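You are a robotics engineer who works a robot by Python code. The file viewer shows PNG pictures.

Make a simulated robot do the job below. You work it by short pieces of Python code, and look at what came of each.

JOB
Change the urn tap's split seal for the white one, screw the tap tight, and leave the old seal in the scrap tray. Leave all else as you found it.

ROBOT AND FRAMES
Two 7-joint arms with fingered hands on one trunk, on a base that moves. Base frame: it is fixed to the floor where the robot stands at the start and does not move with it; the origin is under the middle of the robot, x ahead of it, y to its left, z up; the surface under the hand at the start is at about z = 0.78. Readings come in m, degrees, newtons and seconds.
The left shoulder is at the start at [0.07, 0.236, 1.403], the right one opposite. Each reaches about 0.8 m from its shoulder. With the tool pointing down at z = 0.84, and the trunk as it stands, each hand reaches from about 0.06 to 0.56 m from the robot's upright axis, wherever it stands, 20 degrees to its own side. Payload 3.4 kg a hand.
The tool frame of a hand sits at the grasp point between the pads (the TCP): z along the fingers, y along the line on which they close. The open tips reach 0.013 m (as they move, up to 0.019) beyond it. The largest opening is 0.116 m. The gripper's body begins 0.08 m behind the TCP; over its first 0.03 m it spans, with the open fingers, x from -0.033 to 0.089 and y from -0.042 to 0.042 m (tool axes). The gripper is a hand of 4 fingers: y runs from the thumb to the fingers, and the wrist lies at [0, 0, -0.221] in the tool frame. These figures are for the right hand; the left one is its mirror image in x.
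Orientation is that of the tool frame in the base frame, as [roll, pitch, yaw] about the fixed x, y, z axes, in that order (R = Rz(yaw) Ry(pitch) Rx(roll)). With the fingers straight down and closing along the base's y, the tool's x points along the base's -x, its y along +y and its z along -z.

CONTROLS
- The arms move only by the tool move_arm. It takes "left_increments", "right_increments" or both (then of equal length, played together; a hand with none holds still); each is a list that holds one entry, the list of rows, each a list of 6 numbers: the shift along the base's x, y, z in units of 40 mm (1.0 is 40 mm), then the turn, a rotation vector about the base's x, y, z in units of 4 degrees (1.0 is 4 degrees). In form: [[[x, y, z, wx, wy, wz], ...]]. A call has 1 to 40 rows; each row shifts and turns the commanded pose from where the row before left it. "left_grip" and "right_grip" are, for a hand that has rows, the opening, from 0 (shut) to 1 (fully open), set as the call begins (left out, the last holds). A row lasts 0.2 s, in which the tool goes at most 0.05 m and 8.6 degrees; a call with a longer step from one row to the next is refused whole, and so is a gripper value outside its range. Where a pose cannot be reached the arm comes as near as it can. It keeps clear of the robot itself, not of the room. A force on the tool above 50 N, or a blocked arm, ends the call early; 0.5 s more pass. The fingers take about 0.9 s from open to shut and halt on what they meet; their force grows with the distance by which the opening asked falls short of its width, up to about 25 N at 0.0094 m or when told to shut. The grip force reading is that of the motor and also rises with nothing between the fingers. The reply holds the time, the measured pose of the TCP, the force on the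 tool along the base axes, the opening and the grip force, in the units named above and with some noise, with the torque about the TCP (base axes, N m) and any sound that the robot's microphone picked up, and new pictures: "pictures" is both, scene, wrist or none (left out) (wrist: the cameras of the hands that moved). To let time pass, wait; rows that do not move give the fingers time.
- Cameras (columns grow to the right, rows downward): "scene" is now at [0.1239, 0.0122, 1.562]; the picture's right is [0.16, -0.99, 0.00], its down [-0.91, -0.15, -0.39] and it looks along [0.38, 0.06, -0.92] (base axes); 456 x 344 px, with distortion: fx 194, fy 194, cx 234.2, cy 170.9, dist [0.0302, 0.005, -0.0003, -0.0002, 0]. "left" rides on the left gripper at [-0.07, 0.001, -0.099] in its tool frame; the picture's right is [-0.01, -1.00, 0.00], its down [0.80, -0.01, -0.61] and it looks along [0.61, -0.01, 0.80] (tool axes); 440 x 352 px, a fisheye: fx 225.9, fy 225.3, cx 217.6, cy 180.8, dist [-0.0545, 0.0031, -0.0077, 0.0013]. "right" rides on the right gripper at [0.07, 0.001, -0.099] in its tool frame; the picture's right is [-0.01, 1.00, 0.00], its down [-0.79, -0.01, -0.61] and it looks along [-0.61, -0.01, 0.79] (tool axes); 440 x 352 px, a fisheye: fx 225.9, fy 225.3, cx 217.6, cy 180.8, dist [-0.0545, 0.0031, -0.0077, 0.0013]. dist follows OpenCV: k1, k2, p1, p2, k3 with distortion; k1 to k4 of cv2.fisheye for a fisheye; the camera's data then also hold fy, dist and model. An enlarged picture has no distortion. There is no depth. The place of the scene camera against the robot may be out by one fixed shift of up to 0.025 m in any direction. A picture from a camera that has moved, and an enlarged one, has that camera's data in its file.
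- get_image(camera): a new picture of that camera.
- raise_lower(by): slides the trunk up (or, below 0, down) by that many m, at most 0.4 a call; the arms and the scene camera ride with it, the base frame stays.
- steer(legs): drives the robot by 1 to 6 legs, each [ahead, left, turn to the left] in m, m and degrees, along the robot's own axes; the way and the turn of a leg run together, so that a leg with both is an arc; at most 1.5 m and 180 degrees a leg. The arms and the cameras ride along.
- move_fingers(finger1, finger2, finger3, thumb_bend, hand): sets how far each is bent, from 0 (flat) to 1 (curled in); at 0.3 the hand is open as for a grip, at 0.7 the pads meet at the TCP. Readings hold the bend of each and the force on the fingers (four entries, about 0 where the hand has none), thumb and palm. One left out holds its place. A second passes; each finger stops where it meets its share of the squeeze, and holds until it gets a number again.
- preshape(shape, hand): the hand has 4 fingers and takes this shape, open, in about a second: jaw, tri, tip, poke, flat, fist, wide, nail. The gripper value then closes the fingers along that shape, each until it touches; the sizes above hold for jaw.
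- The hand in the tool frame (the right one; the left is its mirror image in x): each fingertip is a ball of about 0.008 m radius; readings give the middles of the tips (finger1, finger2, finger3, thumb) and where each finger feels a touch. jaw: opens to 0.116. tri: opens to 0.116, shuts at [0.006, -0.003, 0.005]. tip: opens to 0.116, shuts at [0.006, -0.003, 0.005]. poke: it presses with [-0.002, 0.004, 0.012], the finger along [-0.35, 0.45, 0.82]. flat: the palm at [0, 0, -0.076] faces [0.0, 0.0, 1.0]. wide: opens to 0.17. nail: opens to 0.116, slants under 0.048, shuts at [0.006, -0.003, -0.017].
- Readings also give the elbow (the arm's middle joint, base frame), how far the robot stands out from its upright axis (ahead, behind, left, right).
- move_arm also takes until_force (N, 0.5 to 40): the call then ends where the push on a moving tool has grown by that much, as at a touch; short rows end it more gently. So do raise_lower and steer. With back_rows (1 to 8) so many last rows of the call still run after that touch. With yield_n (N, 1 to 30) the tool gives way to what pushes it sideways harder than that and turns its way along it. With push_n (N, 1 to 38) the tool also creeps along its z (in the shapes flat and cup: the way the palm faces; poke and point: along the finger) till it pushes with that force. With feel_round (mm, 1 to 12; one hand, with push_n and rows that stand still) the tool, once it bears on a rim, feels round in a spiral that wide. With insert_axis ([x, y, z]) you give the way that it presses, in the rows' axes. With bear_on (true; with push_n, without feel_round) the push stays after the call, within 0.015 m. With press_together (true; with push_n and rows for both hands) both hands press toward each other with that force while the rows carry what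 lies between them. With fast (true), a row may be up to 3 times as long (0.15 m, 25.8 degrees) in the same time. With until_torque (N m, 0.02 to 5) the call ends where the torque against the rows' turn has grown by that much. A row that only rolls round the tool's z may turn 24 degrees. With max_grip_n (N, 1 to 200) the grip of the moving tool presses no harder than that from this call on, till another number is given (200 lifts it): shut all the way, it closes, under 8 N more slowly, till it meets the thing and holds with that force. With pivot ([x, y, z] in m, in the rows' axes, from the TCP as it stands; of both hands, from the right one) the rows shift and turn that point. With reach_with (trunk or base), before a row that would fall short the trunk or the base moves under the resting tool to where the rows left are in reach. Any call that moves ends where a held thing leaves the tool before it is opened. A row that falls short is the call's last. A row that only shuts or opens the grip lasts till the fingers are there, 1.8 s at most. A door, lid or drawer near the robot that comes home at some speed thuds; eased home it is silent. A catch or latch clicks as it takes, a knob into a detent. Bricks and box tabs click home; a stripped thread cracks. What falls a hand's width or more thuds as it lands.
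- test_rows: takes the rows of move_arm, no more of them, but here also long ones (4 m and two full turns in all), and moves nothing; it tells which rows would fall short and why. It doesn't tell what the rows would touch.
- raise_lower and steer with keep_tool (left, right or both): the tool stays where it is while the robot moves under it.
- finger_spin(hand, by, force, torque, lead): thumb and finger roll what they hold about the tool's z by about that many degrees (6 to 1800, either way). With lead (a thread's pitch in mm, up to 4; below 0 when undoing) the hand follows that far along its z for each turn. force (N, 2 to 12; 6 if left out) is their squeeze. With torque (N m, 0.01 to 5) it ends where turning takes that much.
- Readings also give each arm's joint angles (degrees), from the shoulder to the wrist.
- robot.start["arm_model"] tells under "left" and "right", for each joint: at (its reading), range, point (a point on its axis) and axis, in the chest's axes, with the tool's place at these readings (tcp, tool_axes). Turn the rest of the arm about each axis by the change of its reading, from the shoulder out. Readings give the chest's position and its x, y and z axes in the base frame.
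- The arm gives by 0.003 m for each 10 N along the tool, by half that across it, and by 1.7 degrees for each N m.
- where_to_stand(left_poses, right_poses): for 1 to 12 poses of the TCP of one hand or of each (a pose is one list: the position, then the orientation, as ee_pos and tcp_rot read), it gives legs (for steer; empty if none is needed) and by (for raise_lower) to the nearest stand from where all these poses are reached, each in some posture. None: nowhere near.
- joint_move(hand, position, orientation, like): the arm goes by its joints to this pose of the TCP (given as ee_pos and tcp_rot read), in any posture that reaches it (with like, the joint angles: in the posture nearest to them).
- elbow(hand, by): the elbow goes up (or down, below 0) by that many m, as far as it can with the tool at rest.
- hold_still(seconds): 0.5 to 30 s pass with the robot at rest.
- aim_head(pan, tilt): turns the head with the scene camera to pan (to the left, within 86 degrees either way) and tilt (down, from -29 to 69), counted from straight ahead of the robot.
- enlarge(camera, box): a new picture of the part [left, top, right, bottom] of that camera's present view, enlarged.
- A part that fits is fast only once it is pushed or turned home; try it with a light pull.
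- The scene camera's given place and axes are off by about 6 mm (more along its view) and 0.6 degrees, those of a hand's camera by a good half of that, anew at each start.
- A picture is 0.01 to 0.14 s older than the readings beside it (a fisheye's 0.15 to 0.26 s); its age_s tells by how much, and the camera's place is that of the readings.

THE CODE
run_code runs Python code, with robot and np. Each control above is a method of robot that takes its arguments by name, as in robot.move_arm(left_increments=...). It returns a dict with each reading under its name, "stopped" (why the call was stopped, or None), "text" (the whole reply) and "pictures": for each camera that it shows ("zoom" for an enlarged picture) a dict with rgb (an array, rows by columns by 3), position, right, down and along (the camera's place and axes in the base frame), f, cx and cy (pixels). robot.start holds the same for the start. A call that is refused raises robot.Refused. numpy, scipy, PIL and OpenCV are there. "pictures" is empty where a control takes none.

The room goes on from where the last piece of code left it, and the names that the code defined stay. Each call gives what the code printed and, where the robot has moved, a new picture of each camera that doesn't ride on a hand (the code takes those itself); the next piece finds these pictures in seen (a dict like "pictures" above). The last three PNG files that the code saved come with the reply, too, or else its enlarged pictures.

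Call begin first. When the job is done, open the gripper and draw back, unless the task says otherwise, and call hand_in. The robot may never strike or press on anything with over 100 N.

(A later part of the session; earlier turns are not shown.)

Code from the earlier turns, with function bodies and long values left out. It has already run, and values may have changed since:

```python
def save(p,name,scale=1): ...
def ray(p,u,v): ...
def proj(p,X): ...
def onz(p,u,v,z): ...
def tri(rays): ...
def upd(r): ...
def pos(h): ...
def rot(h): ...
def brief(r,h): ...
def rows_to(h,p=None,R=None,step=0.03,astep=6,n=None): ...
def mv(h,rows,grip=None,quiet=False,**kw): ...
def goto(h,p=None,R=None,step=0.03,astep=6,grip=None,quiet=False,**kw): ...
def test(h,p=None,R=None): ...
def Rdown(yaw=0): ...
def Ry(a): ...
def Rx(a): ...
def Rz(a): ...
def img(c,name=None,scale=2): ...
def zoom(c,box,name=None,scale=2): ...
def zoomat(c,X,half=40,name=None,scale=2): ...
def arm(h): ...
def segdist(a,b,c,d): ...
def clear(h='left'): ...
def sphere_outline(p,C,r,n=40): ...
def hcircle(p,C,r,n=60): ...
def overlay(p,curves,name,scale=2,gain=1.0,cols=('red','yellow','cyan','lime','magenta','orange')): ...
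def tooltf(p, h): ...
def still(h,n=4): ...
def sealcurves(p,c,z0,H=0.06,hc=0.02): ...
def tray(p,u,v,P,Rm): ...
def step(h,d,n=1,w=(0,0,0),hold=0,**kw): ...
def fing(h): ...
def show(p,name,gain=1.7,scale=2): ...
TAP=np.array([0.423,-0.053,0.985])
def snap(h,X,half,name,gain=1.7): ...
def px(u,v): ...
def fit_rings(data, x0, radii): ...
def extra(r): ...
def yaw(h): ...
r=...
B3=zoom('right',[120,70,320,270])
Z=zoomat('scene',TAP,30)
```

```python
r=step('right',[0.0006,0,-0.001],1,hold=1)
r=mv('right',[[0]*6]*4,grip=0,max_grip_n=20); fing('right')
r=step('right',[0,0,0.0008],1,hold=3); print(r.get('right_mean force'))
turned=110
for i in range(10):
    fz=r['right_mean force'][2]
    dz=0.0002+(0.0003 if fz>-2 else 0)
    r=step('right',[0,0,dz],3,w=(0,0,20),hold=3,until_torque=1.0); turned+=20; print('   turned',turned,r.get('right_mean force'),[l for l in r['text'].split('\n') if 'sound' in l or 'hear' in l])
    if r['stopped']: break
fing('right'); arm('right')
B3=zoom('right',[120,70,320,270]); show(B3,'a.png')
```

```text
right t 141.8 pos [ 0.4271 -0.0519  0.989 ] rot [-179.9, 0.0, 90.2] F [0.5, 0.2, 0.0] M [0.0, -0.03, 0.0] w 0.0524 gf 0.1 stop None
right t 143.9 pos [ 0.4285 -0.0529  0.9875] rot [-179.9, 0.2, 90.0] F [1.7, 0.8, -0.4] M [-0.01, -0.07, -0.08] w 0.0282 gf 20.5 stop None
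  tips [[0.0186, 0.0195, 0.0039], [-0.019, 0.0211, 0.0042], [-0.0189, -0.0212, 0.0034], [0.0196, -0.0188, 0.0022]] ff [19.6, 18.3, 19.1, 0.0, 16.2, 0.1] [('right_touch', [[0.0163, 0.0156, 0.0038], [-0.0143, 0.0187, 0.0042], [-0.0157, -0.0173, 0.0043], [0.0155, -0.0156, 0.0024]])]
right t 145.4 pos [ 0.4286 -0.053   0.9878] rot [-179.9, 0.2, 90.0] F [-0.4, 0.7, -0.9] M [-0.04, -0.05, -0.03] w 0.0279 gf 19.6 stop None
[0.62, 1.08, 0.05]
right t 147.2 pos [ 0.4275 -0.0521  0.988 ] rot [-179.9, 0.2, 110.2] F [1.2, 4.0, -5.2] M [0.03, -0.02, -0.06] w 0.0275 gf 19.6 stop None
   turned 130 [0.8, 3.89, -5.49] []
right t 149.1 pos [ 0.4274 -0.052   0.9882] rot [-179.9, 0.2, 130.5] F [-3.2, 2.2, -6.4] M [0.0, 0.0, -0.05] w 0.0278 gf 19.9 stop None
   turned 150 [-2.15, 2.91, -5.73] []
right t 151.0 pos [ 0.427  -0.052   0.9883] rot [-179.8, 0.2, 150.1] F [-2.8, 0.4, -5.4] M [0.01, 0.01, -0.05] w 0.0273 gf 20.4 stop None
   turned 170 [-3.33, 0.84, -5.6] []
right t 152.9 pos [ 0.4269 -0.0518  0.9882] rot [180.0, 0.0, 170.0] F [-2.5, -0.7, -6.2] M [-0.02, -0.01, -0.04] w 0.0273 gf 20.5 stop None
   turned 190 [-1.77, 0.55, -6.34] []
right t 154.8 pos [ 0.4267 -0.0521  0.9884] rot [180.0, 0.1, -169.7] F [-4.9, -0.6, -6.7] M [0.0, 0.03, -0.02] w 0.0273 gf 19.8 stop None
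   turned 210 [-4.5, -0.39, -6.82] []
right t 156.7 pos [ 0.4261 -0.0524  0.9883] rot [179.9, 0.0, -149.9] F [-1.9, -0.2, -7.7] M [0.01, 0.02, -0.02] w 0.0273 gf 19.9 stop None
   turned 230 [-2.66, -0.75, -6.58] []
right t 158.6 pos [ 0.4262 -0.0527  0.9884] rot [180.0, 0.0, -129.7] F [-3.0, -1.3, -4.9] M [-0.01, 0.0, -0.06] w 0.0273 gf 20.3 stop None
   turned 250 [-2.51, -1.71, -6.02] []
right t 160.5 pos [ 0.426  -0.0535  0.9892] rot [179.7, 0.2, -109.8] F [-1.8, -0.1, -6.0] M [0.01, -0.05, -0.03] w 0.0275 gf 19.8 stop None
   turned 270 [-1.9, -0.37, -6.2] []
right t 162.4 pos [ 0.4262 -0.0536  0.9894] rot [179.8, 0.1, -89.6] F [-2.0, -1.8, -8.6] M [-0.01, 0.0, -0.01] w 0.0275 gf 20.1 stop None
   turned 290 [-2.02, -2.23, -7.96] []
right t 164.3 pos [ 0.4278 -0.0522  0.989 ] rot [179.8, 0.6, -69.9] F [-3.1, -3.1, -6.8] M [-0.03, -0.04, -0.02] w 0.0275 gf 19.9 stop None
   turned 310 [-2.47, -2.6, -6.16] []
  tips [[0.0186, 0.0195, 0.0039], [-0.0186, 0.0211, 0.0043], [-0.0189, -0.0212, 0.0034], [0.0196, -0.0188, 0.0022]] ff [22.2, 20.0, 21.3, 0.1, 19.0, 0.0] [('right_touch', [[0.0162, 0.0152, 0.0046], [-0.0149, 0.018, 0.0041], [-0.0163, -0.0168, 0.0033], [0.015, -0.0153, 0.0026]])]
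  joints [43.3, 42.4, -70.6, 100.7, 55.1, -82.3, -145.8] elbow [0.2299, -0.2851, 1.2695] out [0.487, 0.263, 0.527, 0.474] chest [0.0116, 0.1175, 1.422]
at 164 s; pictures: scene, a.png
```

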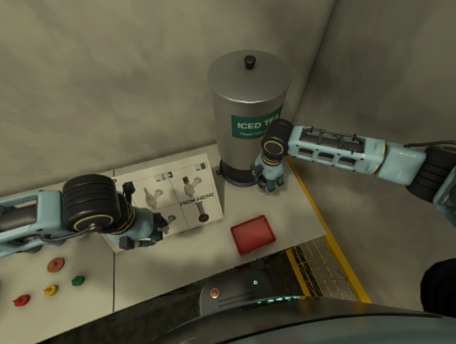

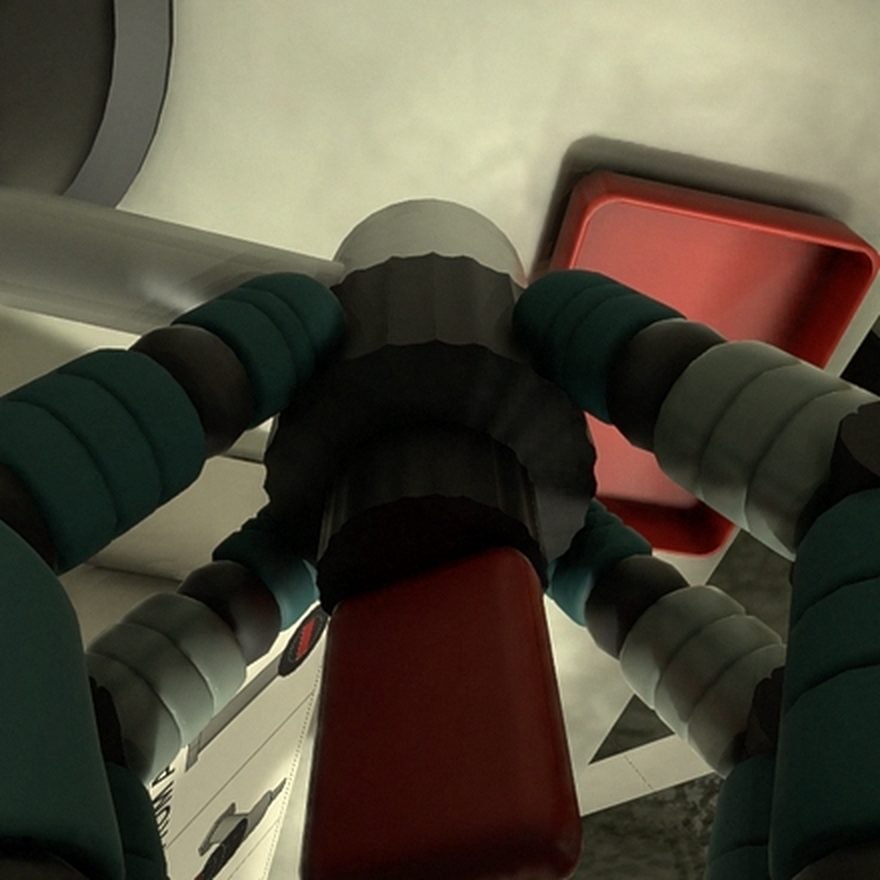

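```python
r=step('right',[0,0,-0.001],1,hold=1)
r=mv('right',[[0]*6]*5,grip=0.45)
r=step('right',[0,0,0],20,w=(0,0,-200),until_force=4); 
r=goto('right',[0.4275,-0.0525,0.9895],Rdown(-90))
r=mv('right',[[0]*6]*4,grip=0,max_grip_n=20); fing('right')
r=step('right',[0,0,0.0005],1,hold=3); print(r.get('right_mean force'))
z0=pos('right')[2]
for i in range(10):
    fz=r['right_mean force'][2]
    dz=0.00018+(0.0003 if fz>-2 else 0)
    r=step('right',[0,0,dz],3,w=(0,0,20),hold=3,until_torque=1.0); turned+=20; print('   turned',turned,r.get('right_mean force')); 
    ex=[l for l in r['text'].split('\n') if not l.startswith(('left_','right_','t:','trunk','robot x','stands','chest','head','right joints','left joints'))]
    if ex: print(ex)
    if r['stopped']: break
    if i>1 and fz<-2.5 and r['right_mean force'][2]>-1.3: print('free?'); break
fing('right'); arm('right')
B3=zoom('right',[120,70,320,270]); show(B3,'a.png')
```

```text
right t 165.4 pos [ 0.4278 -0.0523  0.9889] rot [179.9, 0.6, -69.9] F [-3.7, -2.5, -2.9] M [-0.09, -0.02, -0.02] w 0.0275 gf 19.7 stop None
right t 168.4 pos [ 0.4266 -0.0529  0.9873] rot [179.8, 0.7, -69.9] F [0.5, -0.1, -0.4] M [0.0, -0.01, 0.0] w 0.0526 gf 0.0 stop None
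right t 173.1 pos [ 0.4285 -0.0511  0.9897] rot [180.0, 0.2, 90.0] F [-0.8, -0.2, -1.4] M [0.04, -0.02, 0.0] w 0.0526 gf 0.1 stop None
right t 173.6 pos [ 0.4277 -0.0527  0.9907] rot [179.9, 0.2, 90.0] F [0.1, 0.8, 0.1] M [0.01, -0.02, 0.0] w 0.0526 gf 0.1 stop None
right t 175.5 pos [ 0.4274 -0.0529  0.9902] rot [179.9, 0.3, 90.1] F [-0.7, 0.0, 0.4] M [-0.06, -0.05, 0.04] w 0.0265 gf 20.2 stop None
  tips [[0.0191, 0.0207, 0.0047], [-0.0195, 0.0211, 0.0051], [-0.0192, -0.0196, 0.0057], [0.0193, -0.0189, 0.0041]] ff [18.1, 19.4, 18.7, 0.0, 17.7, 0.0] [('right_touch', [[0.0159, 0.0178, 0.0041], [-0.0161, 0.017, 0.0049], [-0.0166, -0.0158, 0.0054], [0.0159, -0.0147, 0.0032]])]
right t 176.4 pos [ 0.4274 -0.0529  0.9902] rot [179.9, 0.3, 90.1] F [-1.0, 0.5, 0.9] M [-0.04, -0.05, 0.0] w 0.0265 gf 19.2 stop None
[-0.7, 0.61, -0.03]
right t 177.7 pos [ 0.4273 -0.0532  0.9903] rot [-179.9, 0.1, 110.2] F [0.0, 1.0, -0.3] M [-0.05, -0.1, -0.06] w 0.0266 gf 19.9 stop None
   turned 330 [-0.01, 1.13, 0.15]
right t 179.1 pos [ 0.4252 -0.0531  0.9921] rot [179.8, 0.2, 130.1] F [1.9, 0.7, 0.7] M [-0.05, -0.08, -0.03] w 0.0266 gf 19.8 stop None
   turned 350 [2.37, 0.55, -0.03]
right t 181.9 pos [ 0.4256 -0.0532  0.9924] rot [179.8, 0.2, 150.2] F [-0.9, -0.3, -2.6] M [-0.05, 0.03, -0.03] w 0.0266 gf 20.2 stop None
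   turned 370 [-0.38, -0.34, -0.49]
right t 183.8 pos [ 0.4265 -0.0529  0.9916] rot [-179.9, 0.0, 170.1] F [-0.2, 2.3, -6.9] M [0.03, 0.0, -0.03] w 0.0257 gf 20.3 stop None
   turned 390 [-0.88, 2.23, -6.38]
right t 185.7 pos [ 0.4266 -0.053   0.9917] rot [-179.8, -0.2, -170.0] F [-1.8, -0.7, -5.8] M [-0.01, -0.03, -0.03] w 0.0262 gf 19.8 stop None
   turned 410 [-1.92, -0.36, -5.4]
right t 187.6 pos [ 0.4268 -0.0532  0.9918] rot [179.9, -0.2, -149.9] F [1.7, 0.0, -6.2] M [-0.05, -0.04, -0.01] w 0.0264 gf 20.4 stop None
   turned 430 [0.59, -0.57, -5.78]
right t 189.5 pos [ 0.4275 -0.0531  0.9917] rot [179.8, -0.2, -129.9] F [-1.3, 0.9, -5.3] M [-0.06, -0.07, -0.03] w 0.0264 gf 20.3 stop None
   turned 450 [-1.18, -0.35, -6.01]
right t 191.4 pos [ 0.4278 -0.0529  0.9919] rot [179.8, -0.2, -110.0] F [-1.5, 0.1, -6.2] M [-0.07, -0.06, -0.01] w 0.0261 gf 19.3 stop None
   turned 470 [-0.87, 0.05, -5.85]
right t 193.3 pos [ 0.4278 -0.0527  0.9922] rot [180.0, 0.0, -90.0] F [1.0, -0.9, -8.6] M [-0.05, -0.07, -0.02] w 0.0259 gf 20.0 stop None
   turned 490 [1.69, 0.05, -8.49]
right t 195.2 pos [ 0.4285 -0.0535  0.9934] rot [179.9, -0.1, -69.9] F [1.3, -0.1, -8.9] M [0.0, -0.09, -0.03] w 0.0255 gf 19.2 stop None
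   turned 510 [1.42, 0.05, -8.86]
  tips [[0.0191, 0.0207, 0.0047], [-0.0187, 0.0202, 0.0037], [-0.0192, -0.0196, 0.0057], [0.0196, -0.0199, 0.0037]] ff [18.7, 20.9, 22.1, 0.1, 18.7, 0.0] [('right_touch', [[0.015, 0.0173, 0.0039], [-0.0167, 0.0167, 0.0038], [-0.016, -0.0164, 0.0048], [0.0161, -0.0154, 0.0036]])]
  joints [43.5, 42.6, -70.6, 101.7, 54.6, -83.0, -145.0] elbow [0.2316, -0.2824, 1.2711] out [0.486, 0.263, 0.528, 0.474] chest [0.0125, 0.1184, 1.4219]
at 195 s; pictures: scene, a.png
```

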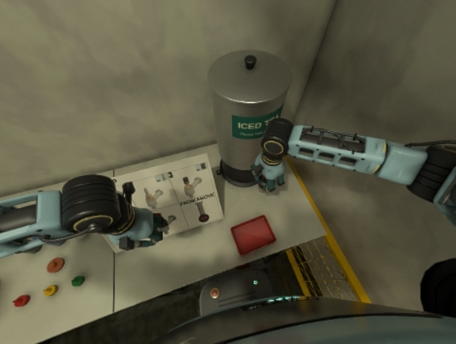

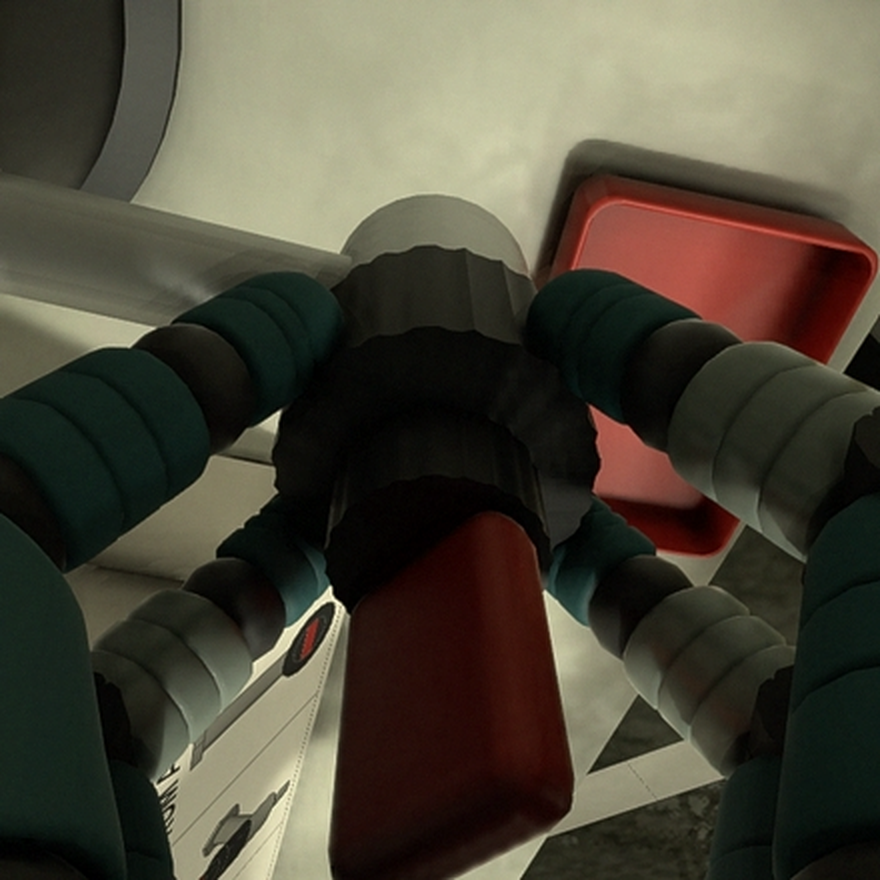

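```python
def ex(r):
    e=[l for l in r['text'].split('\n') if not l.startswith(('left_','right_','t:','trunk','robot x','stands','chest','head','right joints','left joints'))]
    if e: print('  !!',e)
def unscrew_stroke(z):
    global turned
    r=step('right',[0,0,-0.001],1,hold=1,quiet=True)
    r=mv('right',[[0]*6]*5,grip=0.45,quiet=True); ex(r)
    r=step('right',[0,0,0],20,w=(0,0,-90-yaw('right')),until_force=4,quiet=True); ex(r)
    if r['stopped']: return
    r=goto('right',[0.4275,-0.0528,z],Rdown(-90))
    show(zoom('right',[120,70,320,270]),'b.png')
    r=mv('right',[[0]*6]*4,grip=0,max_grip_n=20); fing('right')
    r=step('right',[0,0,0.001],1,hold=3,quiet=True)
    for i in range(10):
        fz=r['right_mean force'][2]
        dz=0.00017+(0.0005 if fz>-2 else 0)
        r=step('right',[0,0,dz],3,w=(0,0,20),hold=3,until_torque=1.0,quiet=True); turned+=20; print('   turned',turned,pos('right'),r.get('right_mean force'),r['right_moment']); ex(r)
        if r['stopped']: break
        if fz<-2.5 and r['right_mean force'][2]>-1.3: print('free?'); break
    fing('right')
    show(zoom('right',[120,70,320,270]),'a.png')
unscrew_stroke(0.9915)
```

```text
right t 205.3 pos [ 0.428  -0.0527  0.9914] rot [-179.6, -0.3, 90.0] F [0.4, -0.6, 0.5] M [0.02, 0.0, -0.05] w 0.0524 gf 0.1 stop None
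right t 207.4 pos [ 0.4275 -0.0522  0.9903] rot [-179.6, -0.3, 90.1] F [-2.8, 0.8, -1.0] M [-0.03, 0.0, 0.05] w 0.0272 gf 20.6 stop None
  tips [[0.0188, 0.0201, 0.0034], [-0.0189, 0.0207, 0.0042], [-0.0191, -0.02, 0.0043], [0.0186, -0.0194, 0.004]] ff [17.1, 18.1, 17.2, 0.0, 18.8, 0.0] [('right_touch', [[0.0156, 0.0159, 0.0033], [-0.0151, 0.016, 0.004], [-0.0149, -0.0173, 0.0044], [0.0156, -0.0147, 0.0043]])]
   turned 530 [ 0.4273 -0.0523  0.9908] [-1.43, 1.31, -6.76] [0.05, -0.02, -0.01]
   turned 550 [ 0.4279 -0.0543  0.9919] [-3.08, 2.17, -7.97] [-0.01, -0.03, -0.04]
   turned 570 [ 0.4278 -0.0543  0.9921] [-4.36, 1.88, -7.91] [0.01, -0.01, -0.04]
   turned 590 [ 0.4278 -0.0544  0.9921] [-3.46, 1.8, -5.52] [0.0, -0.01, -0.03]
   turned 610 [ 0.4278 -0.0546  0.9924] [-1.56, 2.14, -8.3] [0.03, -0.04, -0.05]
   turned 630 [ 0.4274 -0.0536  0.9917] [-0.79, 2.34, -8.07] [0.0, -0.07, -0.02]
   turned 650 [ 0.4277 -0.0536  0.9919] [-4.06, 1.79, -7.79] [0.04, -0.05, -0.04]
   turned 670 [ 0.4279 -0.0536  0.992 ] [-4.02, 0.88, -7.38] [0.04, -0.01, -0.04]
   turned 690 [ 0.4279 -0.0535  0.9922] [-2.91, 2.63, -7.82] [0.01, -0.07, 0.01]
   turned 710 [ 0.427  -0.0523  0.9935] [-1.26, 2.56, -8.73] [0.06, -0.06, -0.08]
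  tips [[0.0188, 0.0201, 0.0034], [-0.0189, 0.0207, 0.0042], [-0.0184, -0.0204, 0.005], [0.0186, -0.0194, 0.004]] ff [18.3, 22.5, 20.9, 0.1, 20.5, 0.0] [('right_touch', [[0.015, 0.0159, 0.0034], [-0.0137, 0.0167, 0.0049], [-0.0146, -0.0166, 0.0045], [0.0159, -0.0149, 0.004]])]
at 227 s; pictures: scene, b.png, a.png
```

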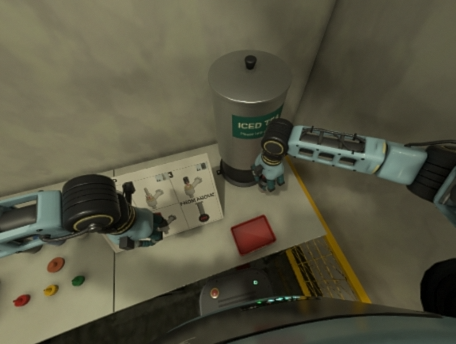

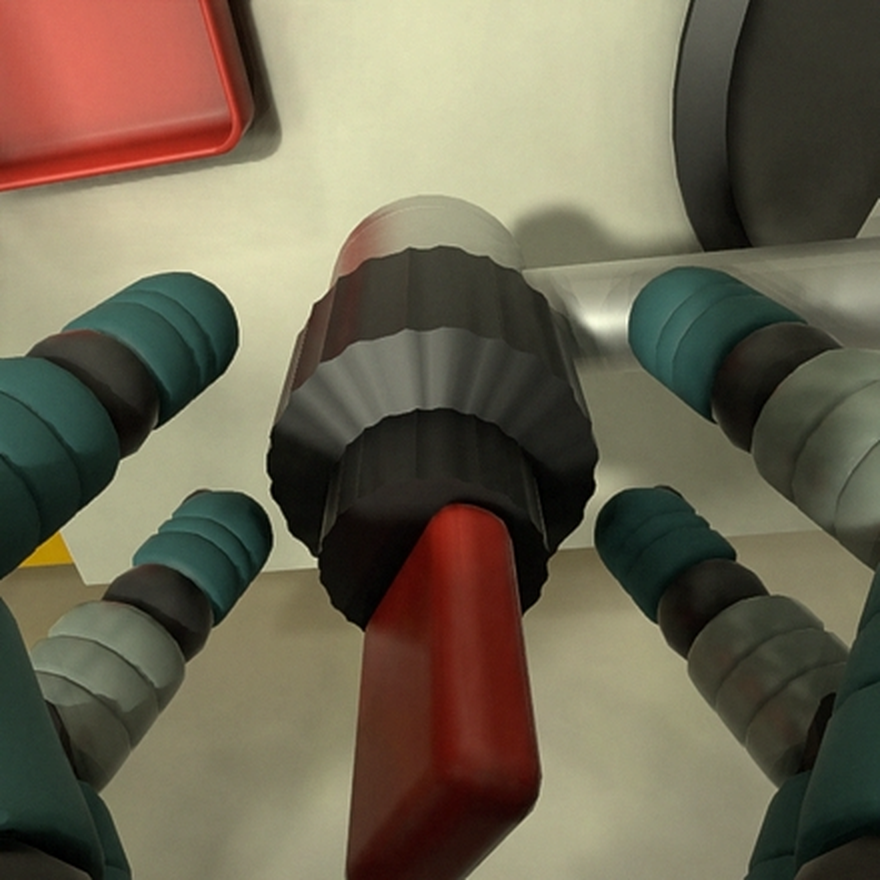

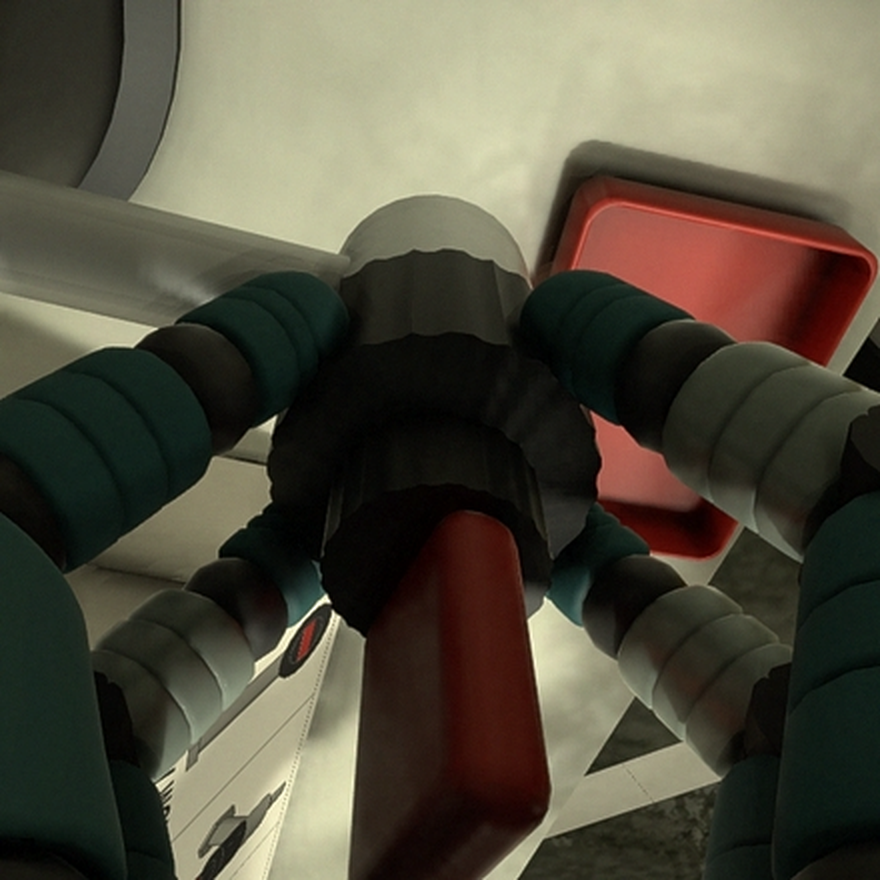

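```python
L5=img('left','b.png')
print(proj(L5,TAP))
Z=zoomat('scene',TAP,25); show(Z,'c.png',1.6)
Z=zoomat('left',TAP,30); show(Z,'a.png',1.4)
B=zoom('right',[180,85,260,165]); 
overlay(B,[hcircle(B,[0.4265,-0.0525,z],0.0235) for z in (0.9635,0.9685,0.9735)],'d.png',2,2.2)
```

```text
[455.3164  86.1679]
at 227 s; pictures: c.png, a.png, d.png
```

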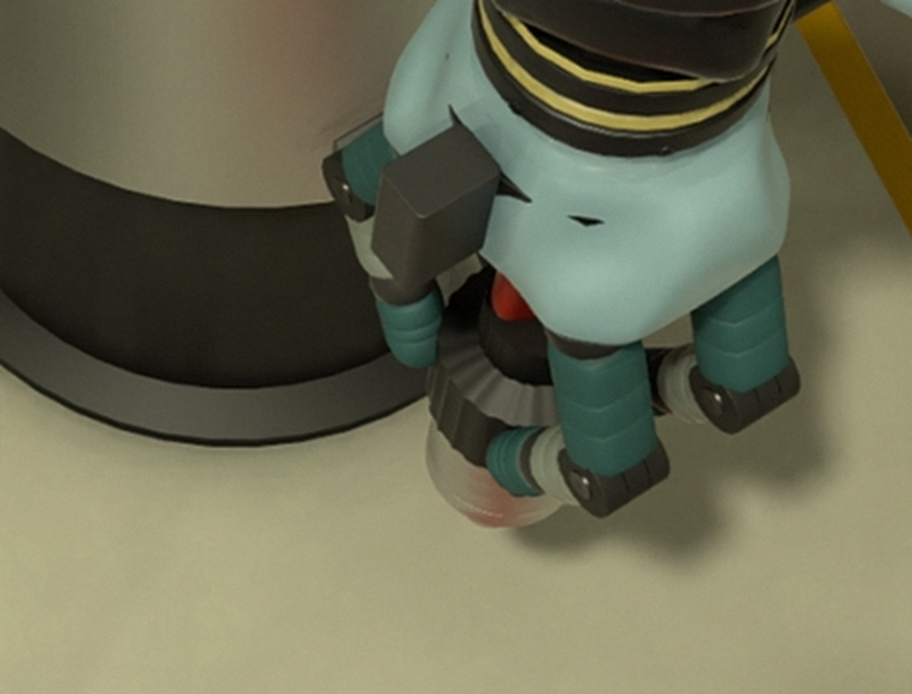

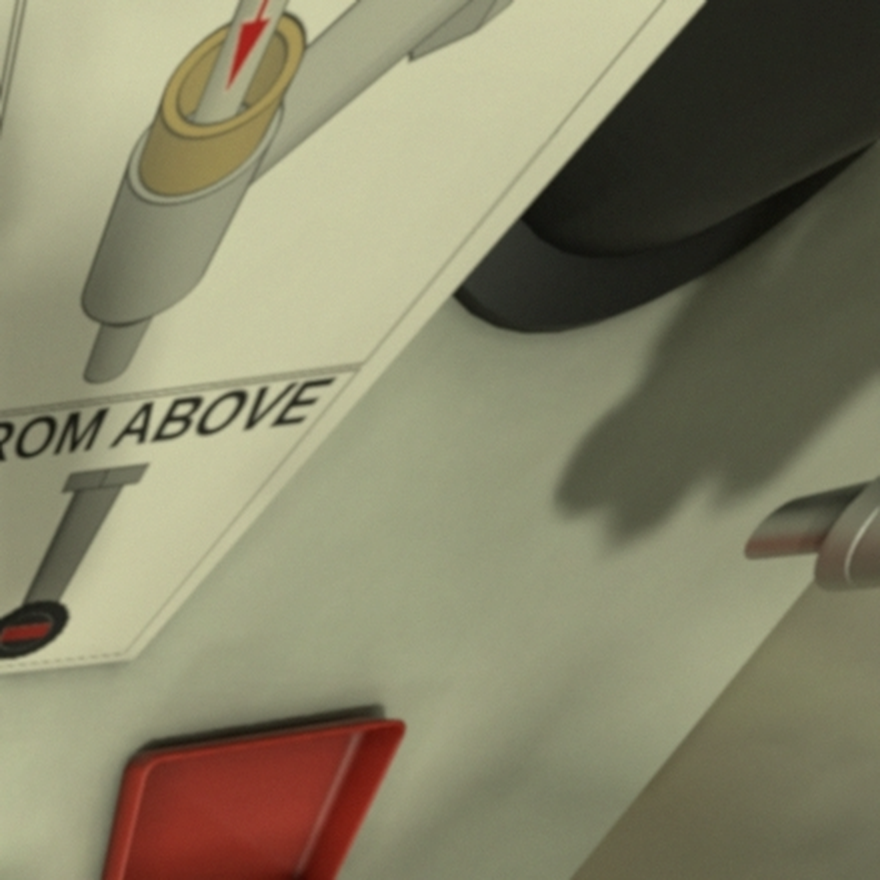

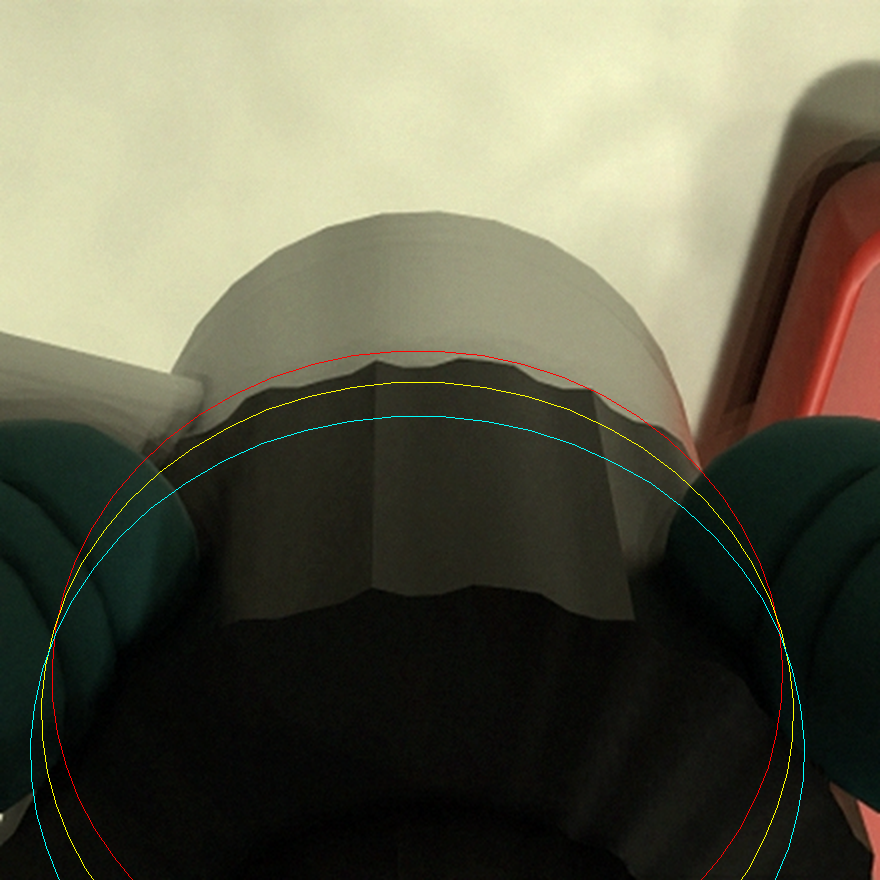

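```python
r=step('right',[0,0,-0.002],1,hold=2); print(r['right_mean force'])
r=mv('right',[[0]*6]*5,grip=0.62); ex(r)
r=step('right',[0,0,0],12,w=(0,0,-yaw('right')),until_force=4); ex(r)
r=goto('right',[0.4275,-0.0528,1.085],Rdown(),step=0.012,until_force=4)
r=goto('right',[0.36,-0.06,1.08],Ry(-15)*Rdown(),step=0.015)
r=goto('right',[0.345,-0.053,1.03],Ry(-32)*Rdown(),step=0.015); arm('right'); ex(r)
A5=snap('right',TAP,70,'a.png')
overlay(A5,[hcircle(A5,[0.4263,-0.0521,z],0.0235) for z in (0.9635,0.9922)]+[hcircle(A5,[0.4263,-0.0521,1.0105],0.0143)],'b.png',2,2.0)
```

```text
right t 228.0 pos [ 0.427  -0.0523  0.9934] rot [-179.9, -0.2, -69.6] F [-2.2, 1.8, -5.2] M [0.01, -0.04, -0.03] w 0.0256 gf 20.1 stop None
[-1.42, 2.38, -6.49]
right t 230.8 pos [ 0.4269 -0.0522  0.9931] rot [179.9, -0.3, -69.6] F [-0.2, -0.7, -0.3] M [-0.05, -0.02, 0.01] w 0.0716 gf 0.1 stop None
right t 233.8 pos [ 0.4286 -0.0525  0.9947] rot [-179.8, -0.4, 179.7] F [-0.8, 0.1, -0.2] M [0.03, 0.0, 0.01] w 0.0716 gf 0.1 stop None
right t 237.9 pos [ 0.4275 -0.0528  1.0848] rot [-179.7, 0.2, -179.7] F [-0.3, 0.4, 0.5] M [-0.02, 0.01, -0.08] w 0.0716 gf 0.1 stop None
right t 239.6 pos [ 0.3587 -0.0595  1.0777] rot [179.7, 14.8, 179.8] F [-0.3, -1.6, 0.5] M [0.0, 0.02, 0.01] w 0.0716 gf 0.0 stop None
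right t 240.9 pos [ 0.3456 -0.0542  1.0323] rot [-179.9, 32.2, -179.7] F [0.5, -0.1, -0.5] M [-0.03, -0.01, 0.01] w 0.0716 gf 0.1 stop None
  joints [7.3, 56.8, -60.7, 138.3, 0.3, -77.8, -16.1] elbow [0.1085, -0.3296, 1.2561] out [0.396, 0.263, 0.528, 0.521] chest [0.0081, 0.1186, 1.4227]
at 241 s; pictures: scene, a.png, b.png
```

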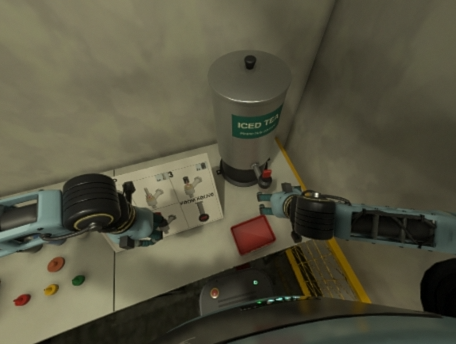

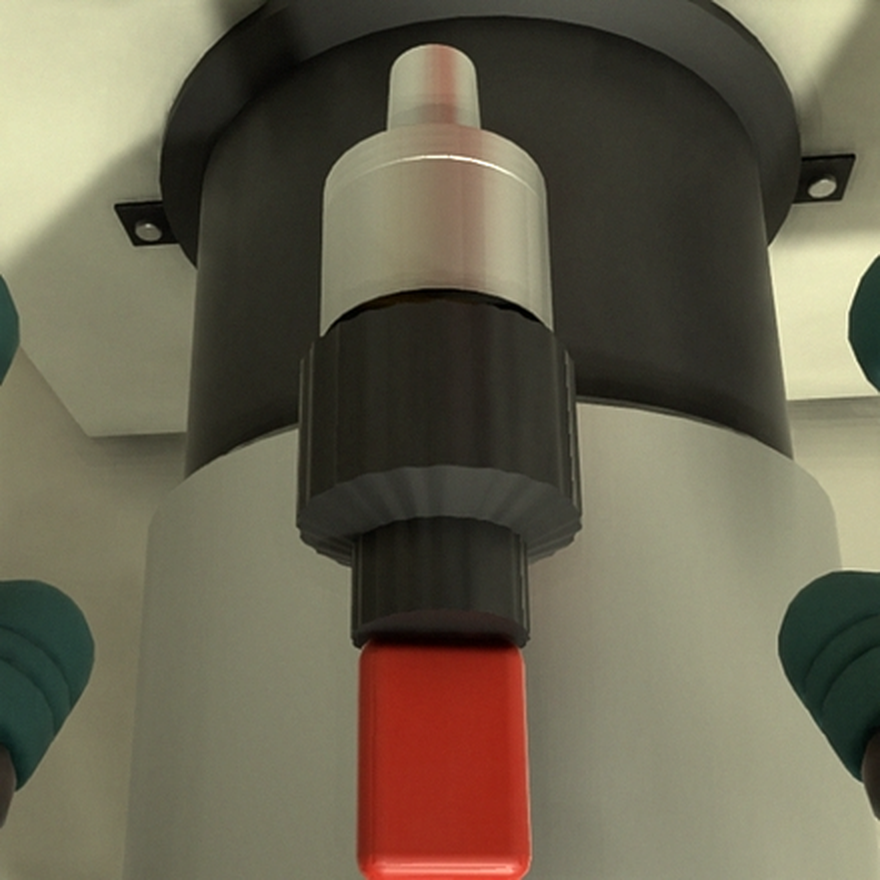

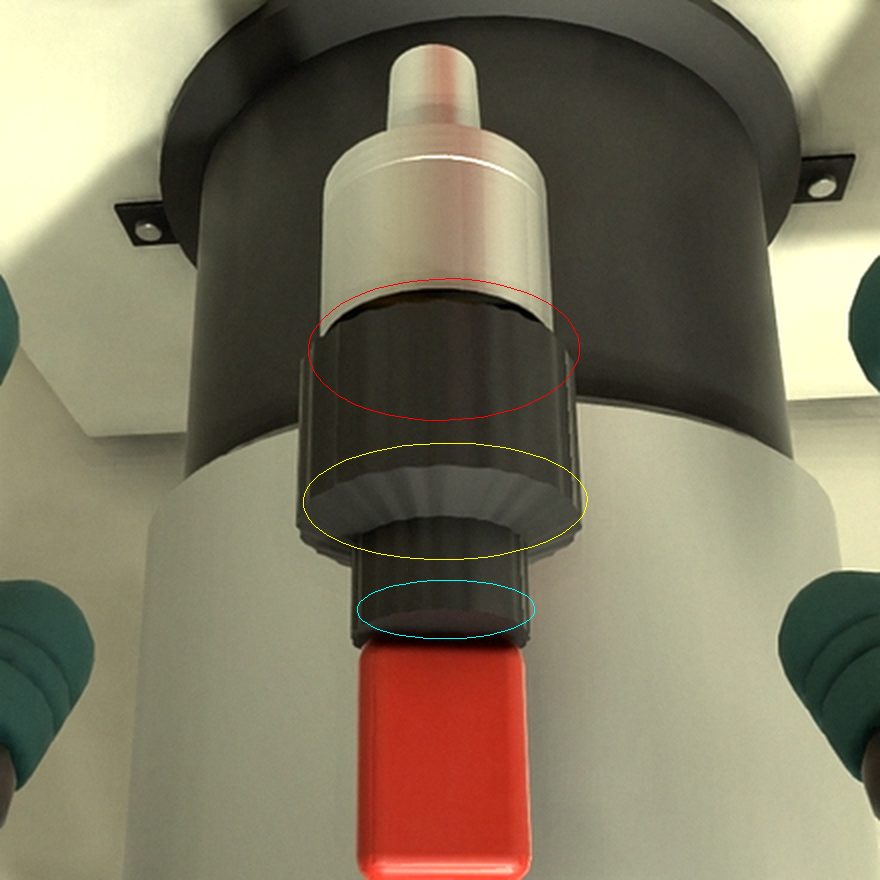

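```python
r=goto('right',[0.36,-0.055,1.08],Ry(-15)*Rdown(),step=0.015,quiet=True)
r=goto('right',[0.4275,-0.0528,1.09],Rdown(),step=0.015,grip=0.5); arm('right')
r=goto('right',[0.4275,-0.0528,0.992],Rdown(),step=0.012,until_force=4); ex(r)
r=step('right',[0,0,0],10,w=(0,0,-90-yaw('right')),until_force=4,quiet=True); ex(r)
r=goto('right',[0.4272,-0.0528,0.9915],Rdown(-90))
show(zoom('right',[120,70,320,270]),'b.png')
r=mv('right',[[0]*6]*4,grip=0,max_grip_n=22); fing('right')
for i in range(5):
    r=step('right',[0,0,0.001],1,hold=3,quiet=True); print(pos('right'),r['right_mean force'],r['right_moment']); ex(r)
    if r['right_mean force'][2]<-9: break
show(zoom('right',[120,70,320,270]),'a.png')
```

```text
right t 244.3 pos [ 0.4284 -0.0514  1.0879] rot [-180.0, -0.1, -179.8] F [0.5, 0.0, 0.2] M [0.02, -0.01, 0.01] w 0.0572 gf 0.1 stop None
  joints [35.5, 37.8, -46.9, 111.4, 52.4, -105.4, -38.4] elbow [0.2221, -0.2688, 1.2467] out [0.472, 0.263, 0.528, 0.461] chest [0.0102, 0.1184, 1.4219]
right t 248.6 pos [ 0.4267 -0.0537  0.9937] rot [-180.0, 0.0, -179.9] F [0.0, 0.7, -1.0] M [0.03, -0.01, 0.04] w 0.0572 gf 0.1 stop None
right t 251.9 pos [ 0.427  -0.0526  0.9907] rot [179.9, 0.2, 89.9] F [0.8, 0.4, -0.6] M [0.02, 0.0, 0.03] w 0.0573 gf 0.1 stop None
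right t 253.9 pos [ 0.4275 -0.0534  0.9905] rot [179.9, 0.3, 89.7] F [-1.6, -0.4, 0.9] M [-0.03, -0.06, -0.01] w 0.0273 gf 15.8 stop None
  tips [[0.0189, 0.0202, 0.0042], [-0.019, 0.0199, 0.0037], [-0.0192, -0.0195, 0.0038], [0.0192, -0.0192, 0.0041]] ff [14.0, 13.0, 14.2, 0.0, 12.3, 0.1] [('right_touch', [[0.0149, 0.0159, 0.0036], [-0.0148, 0.0172, 0.0048], [-0.0148, -0.0161, 0.004], [0.0159, -0.0174, 0.0043]])]
[ 0.4278 -0.0534  0.9905] [-2.31, 1.82, -1.91] [0.03, -0.04, -0.06]
[ 0.4278 -0.0535  0.9907] [-2.43, 3.71, -6.82] [-0.01, -0.04, -0.06]
[ 0.428  -0.0535  0.9907] [-3.28, 4.96, -7.28] [0.03, -0.04, -0.02]
[ 0.4279 -0.0535  0.9909] [-2.7, 4.59, -9.97] [0.0, 0.0, -0.02]
at 258 s; pictures: scene, b.png, a.png
```

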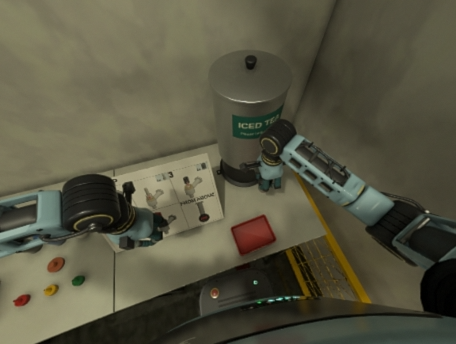

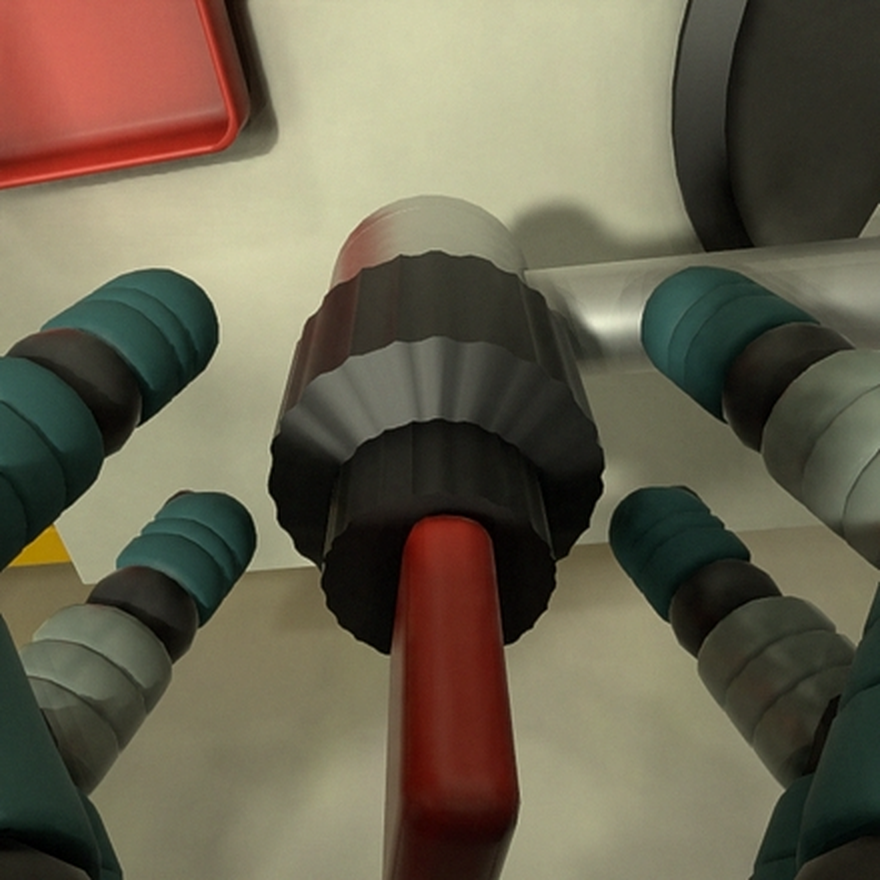

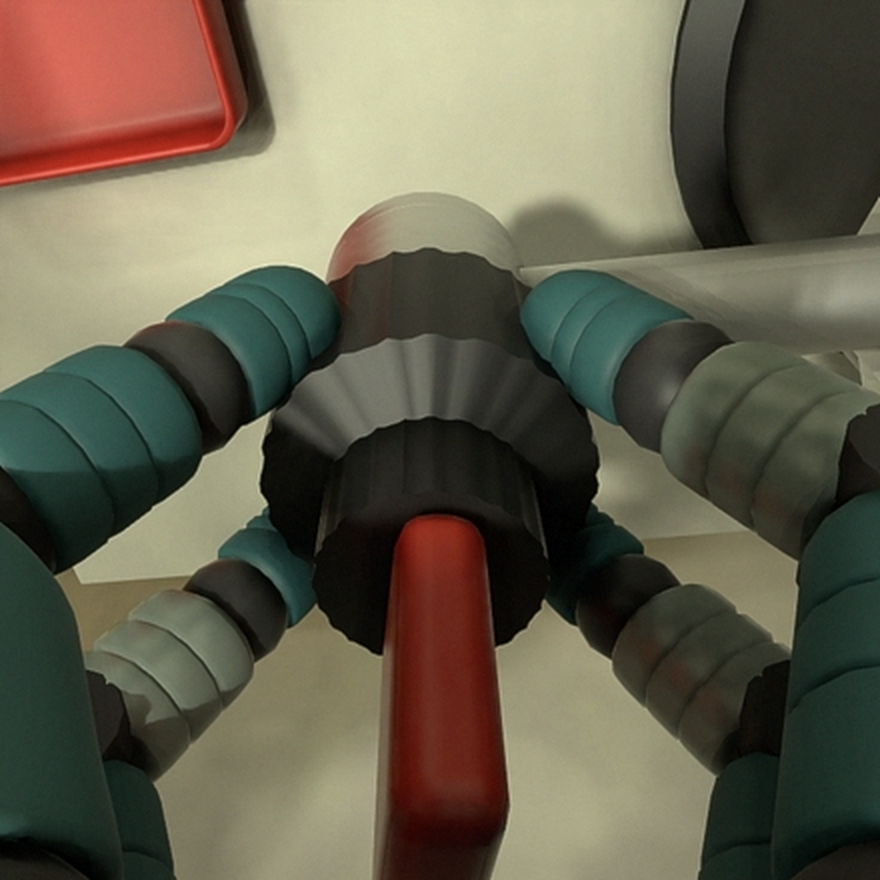

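```python
r=step('right',[-0.0003,0.0005,-0.0012],1,hold=3,quiet=True); print(r['right_mean force'])
def turn_loop(r):
    global turned
    for i in range(10):
        fz=r['right_mean force'][2]
        dz=0.00012+(0.0005 if fz>-2.5 else 0)-(0.0003 if fz<-8 else 0)
        r=step('right',[0,0,dz],3,w=(0,0,20),hold=3,until_torque=1.0,quiet=True); turned+=20; print('   turned',turned,pos('right'),r.get('right_mean force'),r['right_moment']); ex(r)
        if r['stopped']: return True
        if fz<-2.5 and r['right_mean force'][2]>-1.5: print('free?'); return True
    return False
def unscrew_stroke(z):
    r=step('right',[0,0,-0.001],1,hold=1,quiet=True)
    r=mv('right',[[0]*6]*5,grip=0.45,quiet=True); ex(r)
    r=step('right',[0,0,0],20,w=(0,0,-90-yaw('right')),until_force=4,quiet=True); ex(r)
    if r['stopped']: return True
    r=goto('right',[0.4272,-0.0528,z],Rdown(-90))
    show(zoom('right',[120,70,320,270]),'b.png')
    r=mv('right',[[0]*6]*6,grip=0,max_grip_n=20); fing('right')
    r=step('right',[0,0,0.0015],1,hold=3,quiet=True); print(r['right_mean force'])
    return turn_loop(r)
done=turn_loop(r)
if not done: done=unscrew_stroke(0.993)
show(zoom('right',[120,70,320,270]),'a.png')
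```

```text
[-0.82, 2.43, -8.14]
   turned 730 [ 0.4277 -0.0534  0.9909] [0.39, 4.26, -8.01] [0.04, -0.01, -0.04]
   turned 750 [ 0.4278 -0.0533  0.991 ] [0.67, 3.48, -8.2] [0.03, 0.0, -0.06]
   turned 770 [ 0.4276 -0.053   0.9904] [1.0, 3.27, -5.09] [0.04, -0.01, -0.06]
   turned 790 [ 0.4277 -0.0528  0.9905] [-2.49, 2.14, -5.33] [0.02, 0.01, -0.04]
   turned 810 [ 0.4276 -0.0528  0.9907] [-1.07, 2.19, -5.44] [0.0, 0.04, 0.0]
   turned 830 [ 0.4276 -0.0527  0.9907] [-3.23, 2.16, -2.86] [0.03, 0.04, -0.06]
   turned 850 [ 0.4275 -0.0527  0.9908] [-1.31, 2.18, -2.66] [-0.03, 0.04, -0.04]
   turned 870 [ 0.4274 -0.0527  0.9909] [-1.39, 2.52, -2.53] [0.0, 0.05, -0.02]
   turned 890 [ 0.4284 -0.0537  0.9905] [-2.22, 4.34, -2.9] [-0.02, -0.02, -0.05]
   turned 910 [ 0.4283 -0.0537  0.9906] [-2.89, 2.29, -2.98] [0.0, -0.07, -0.04]
right t 287.0 pos [ 0.4262 -0.0525  0.9936] rot [179.8, -0.2, 90.3] F [-0.2, 0.5, 0.0] M [0.01, -0.02, 0.0] w 0.0526 gf 0.0 stop None
right t 289.1 pos [ 0.4265 -0.0516  0.9915] rot [180.0, -0.2, 90.4] F [0.9, -1.0, -0.4] M [-0.05, -0.01, 0.02] w 0.0269 gf 19.9 stop None
  tips [[0.0193, 0.0223, 0.0046], [-0.018, 0.0224, 0.0033], [-0.0192, -0.02, 0.0046], [0.0194, -0.0187, 0.0042]] ff [18.7, 19.0, 17.5, 0.0, 18.3, 0.0] [('right_touch', [[0.0158, 0.0177, 0.0042], [-0.0162, 0.0175, 0.0039], [-0.0167, -0.0149, 0.0042], [0.0158, -0.0147, 0.0044]])]
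[0.21, 0.71, -2.07]
   turned 930 [ 0.4266 -0.052   0.9918] [-0.56, -0.35, -2.57] [0.02, -0.02, -0.04]
   turned 950 [ 0.4263 -0.0543  0.9929] [-1.0, -1.37, -2.62] [0.01, -0.01, -0.05]
   turned 970 [ 0.4268 -0.0546  0.993 ] [-3.13, -1.09, -2.81] [0.0, 0.02, -0.02]
   turned 990 [ 0.426  -0.0534  0.9937] [-0.95, -0.74, -2.41] [0.01, -0.01, 0.0]
   turned 1010 [ 0.4263 -0.0534  0.9937] [1.6, -1.84, -2.55] [-0.01, -0.05, -0.03]
   turned 1030 [ 0.4263 -0.0532  0.9933] [2.92, -1.48, -2.03] [-0.01, -0.05, -0.05]
   turned 1050 [ 0.4264 -0.0531  0.9936] [5.28, 0.42, -5.7] [0.05, -0.06, -0.08]
   turned 1070 [ 0.4265 -0.0528  0.9937] [4.29, 0.84, -5.03] [0.01, -0.05, -0.05]
   turned 1090 [ 0.4284 -0.0534  0.9946] [3.01, 0.89, -0.49] [0.05, -0.04, -0.01]
free?
at 305 s; pictures: scene, b.png, a.png
```

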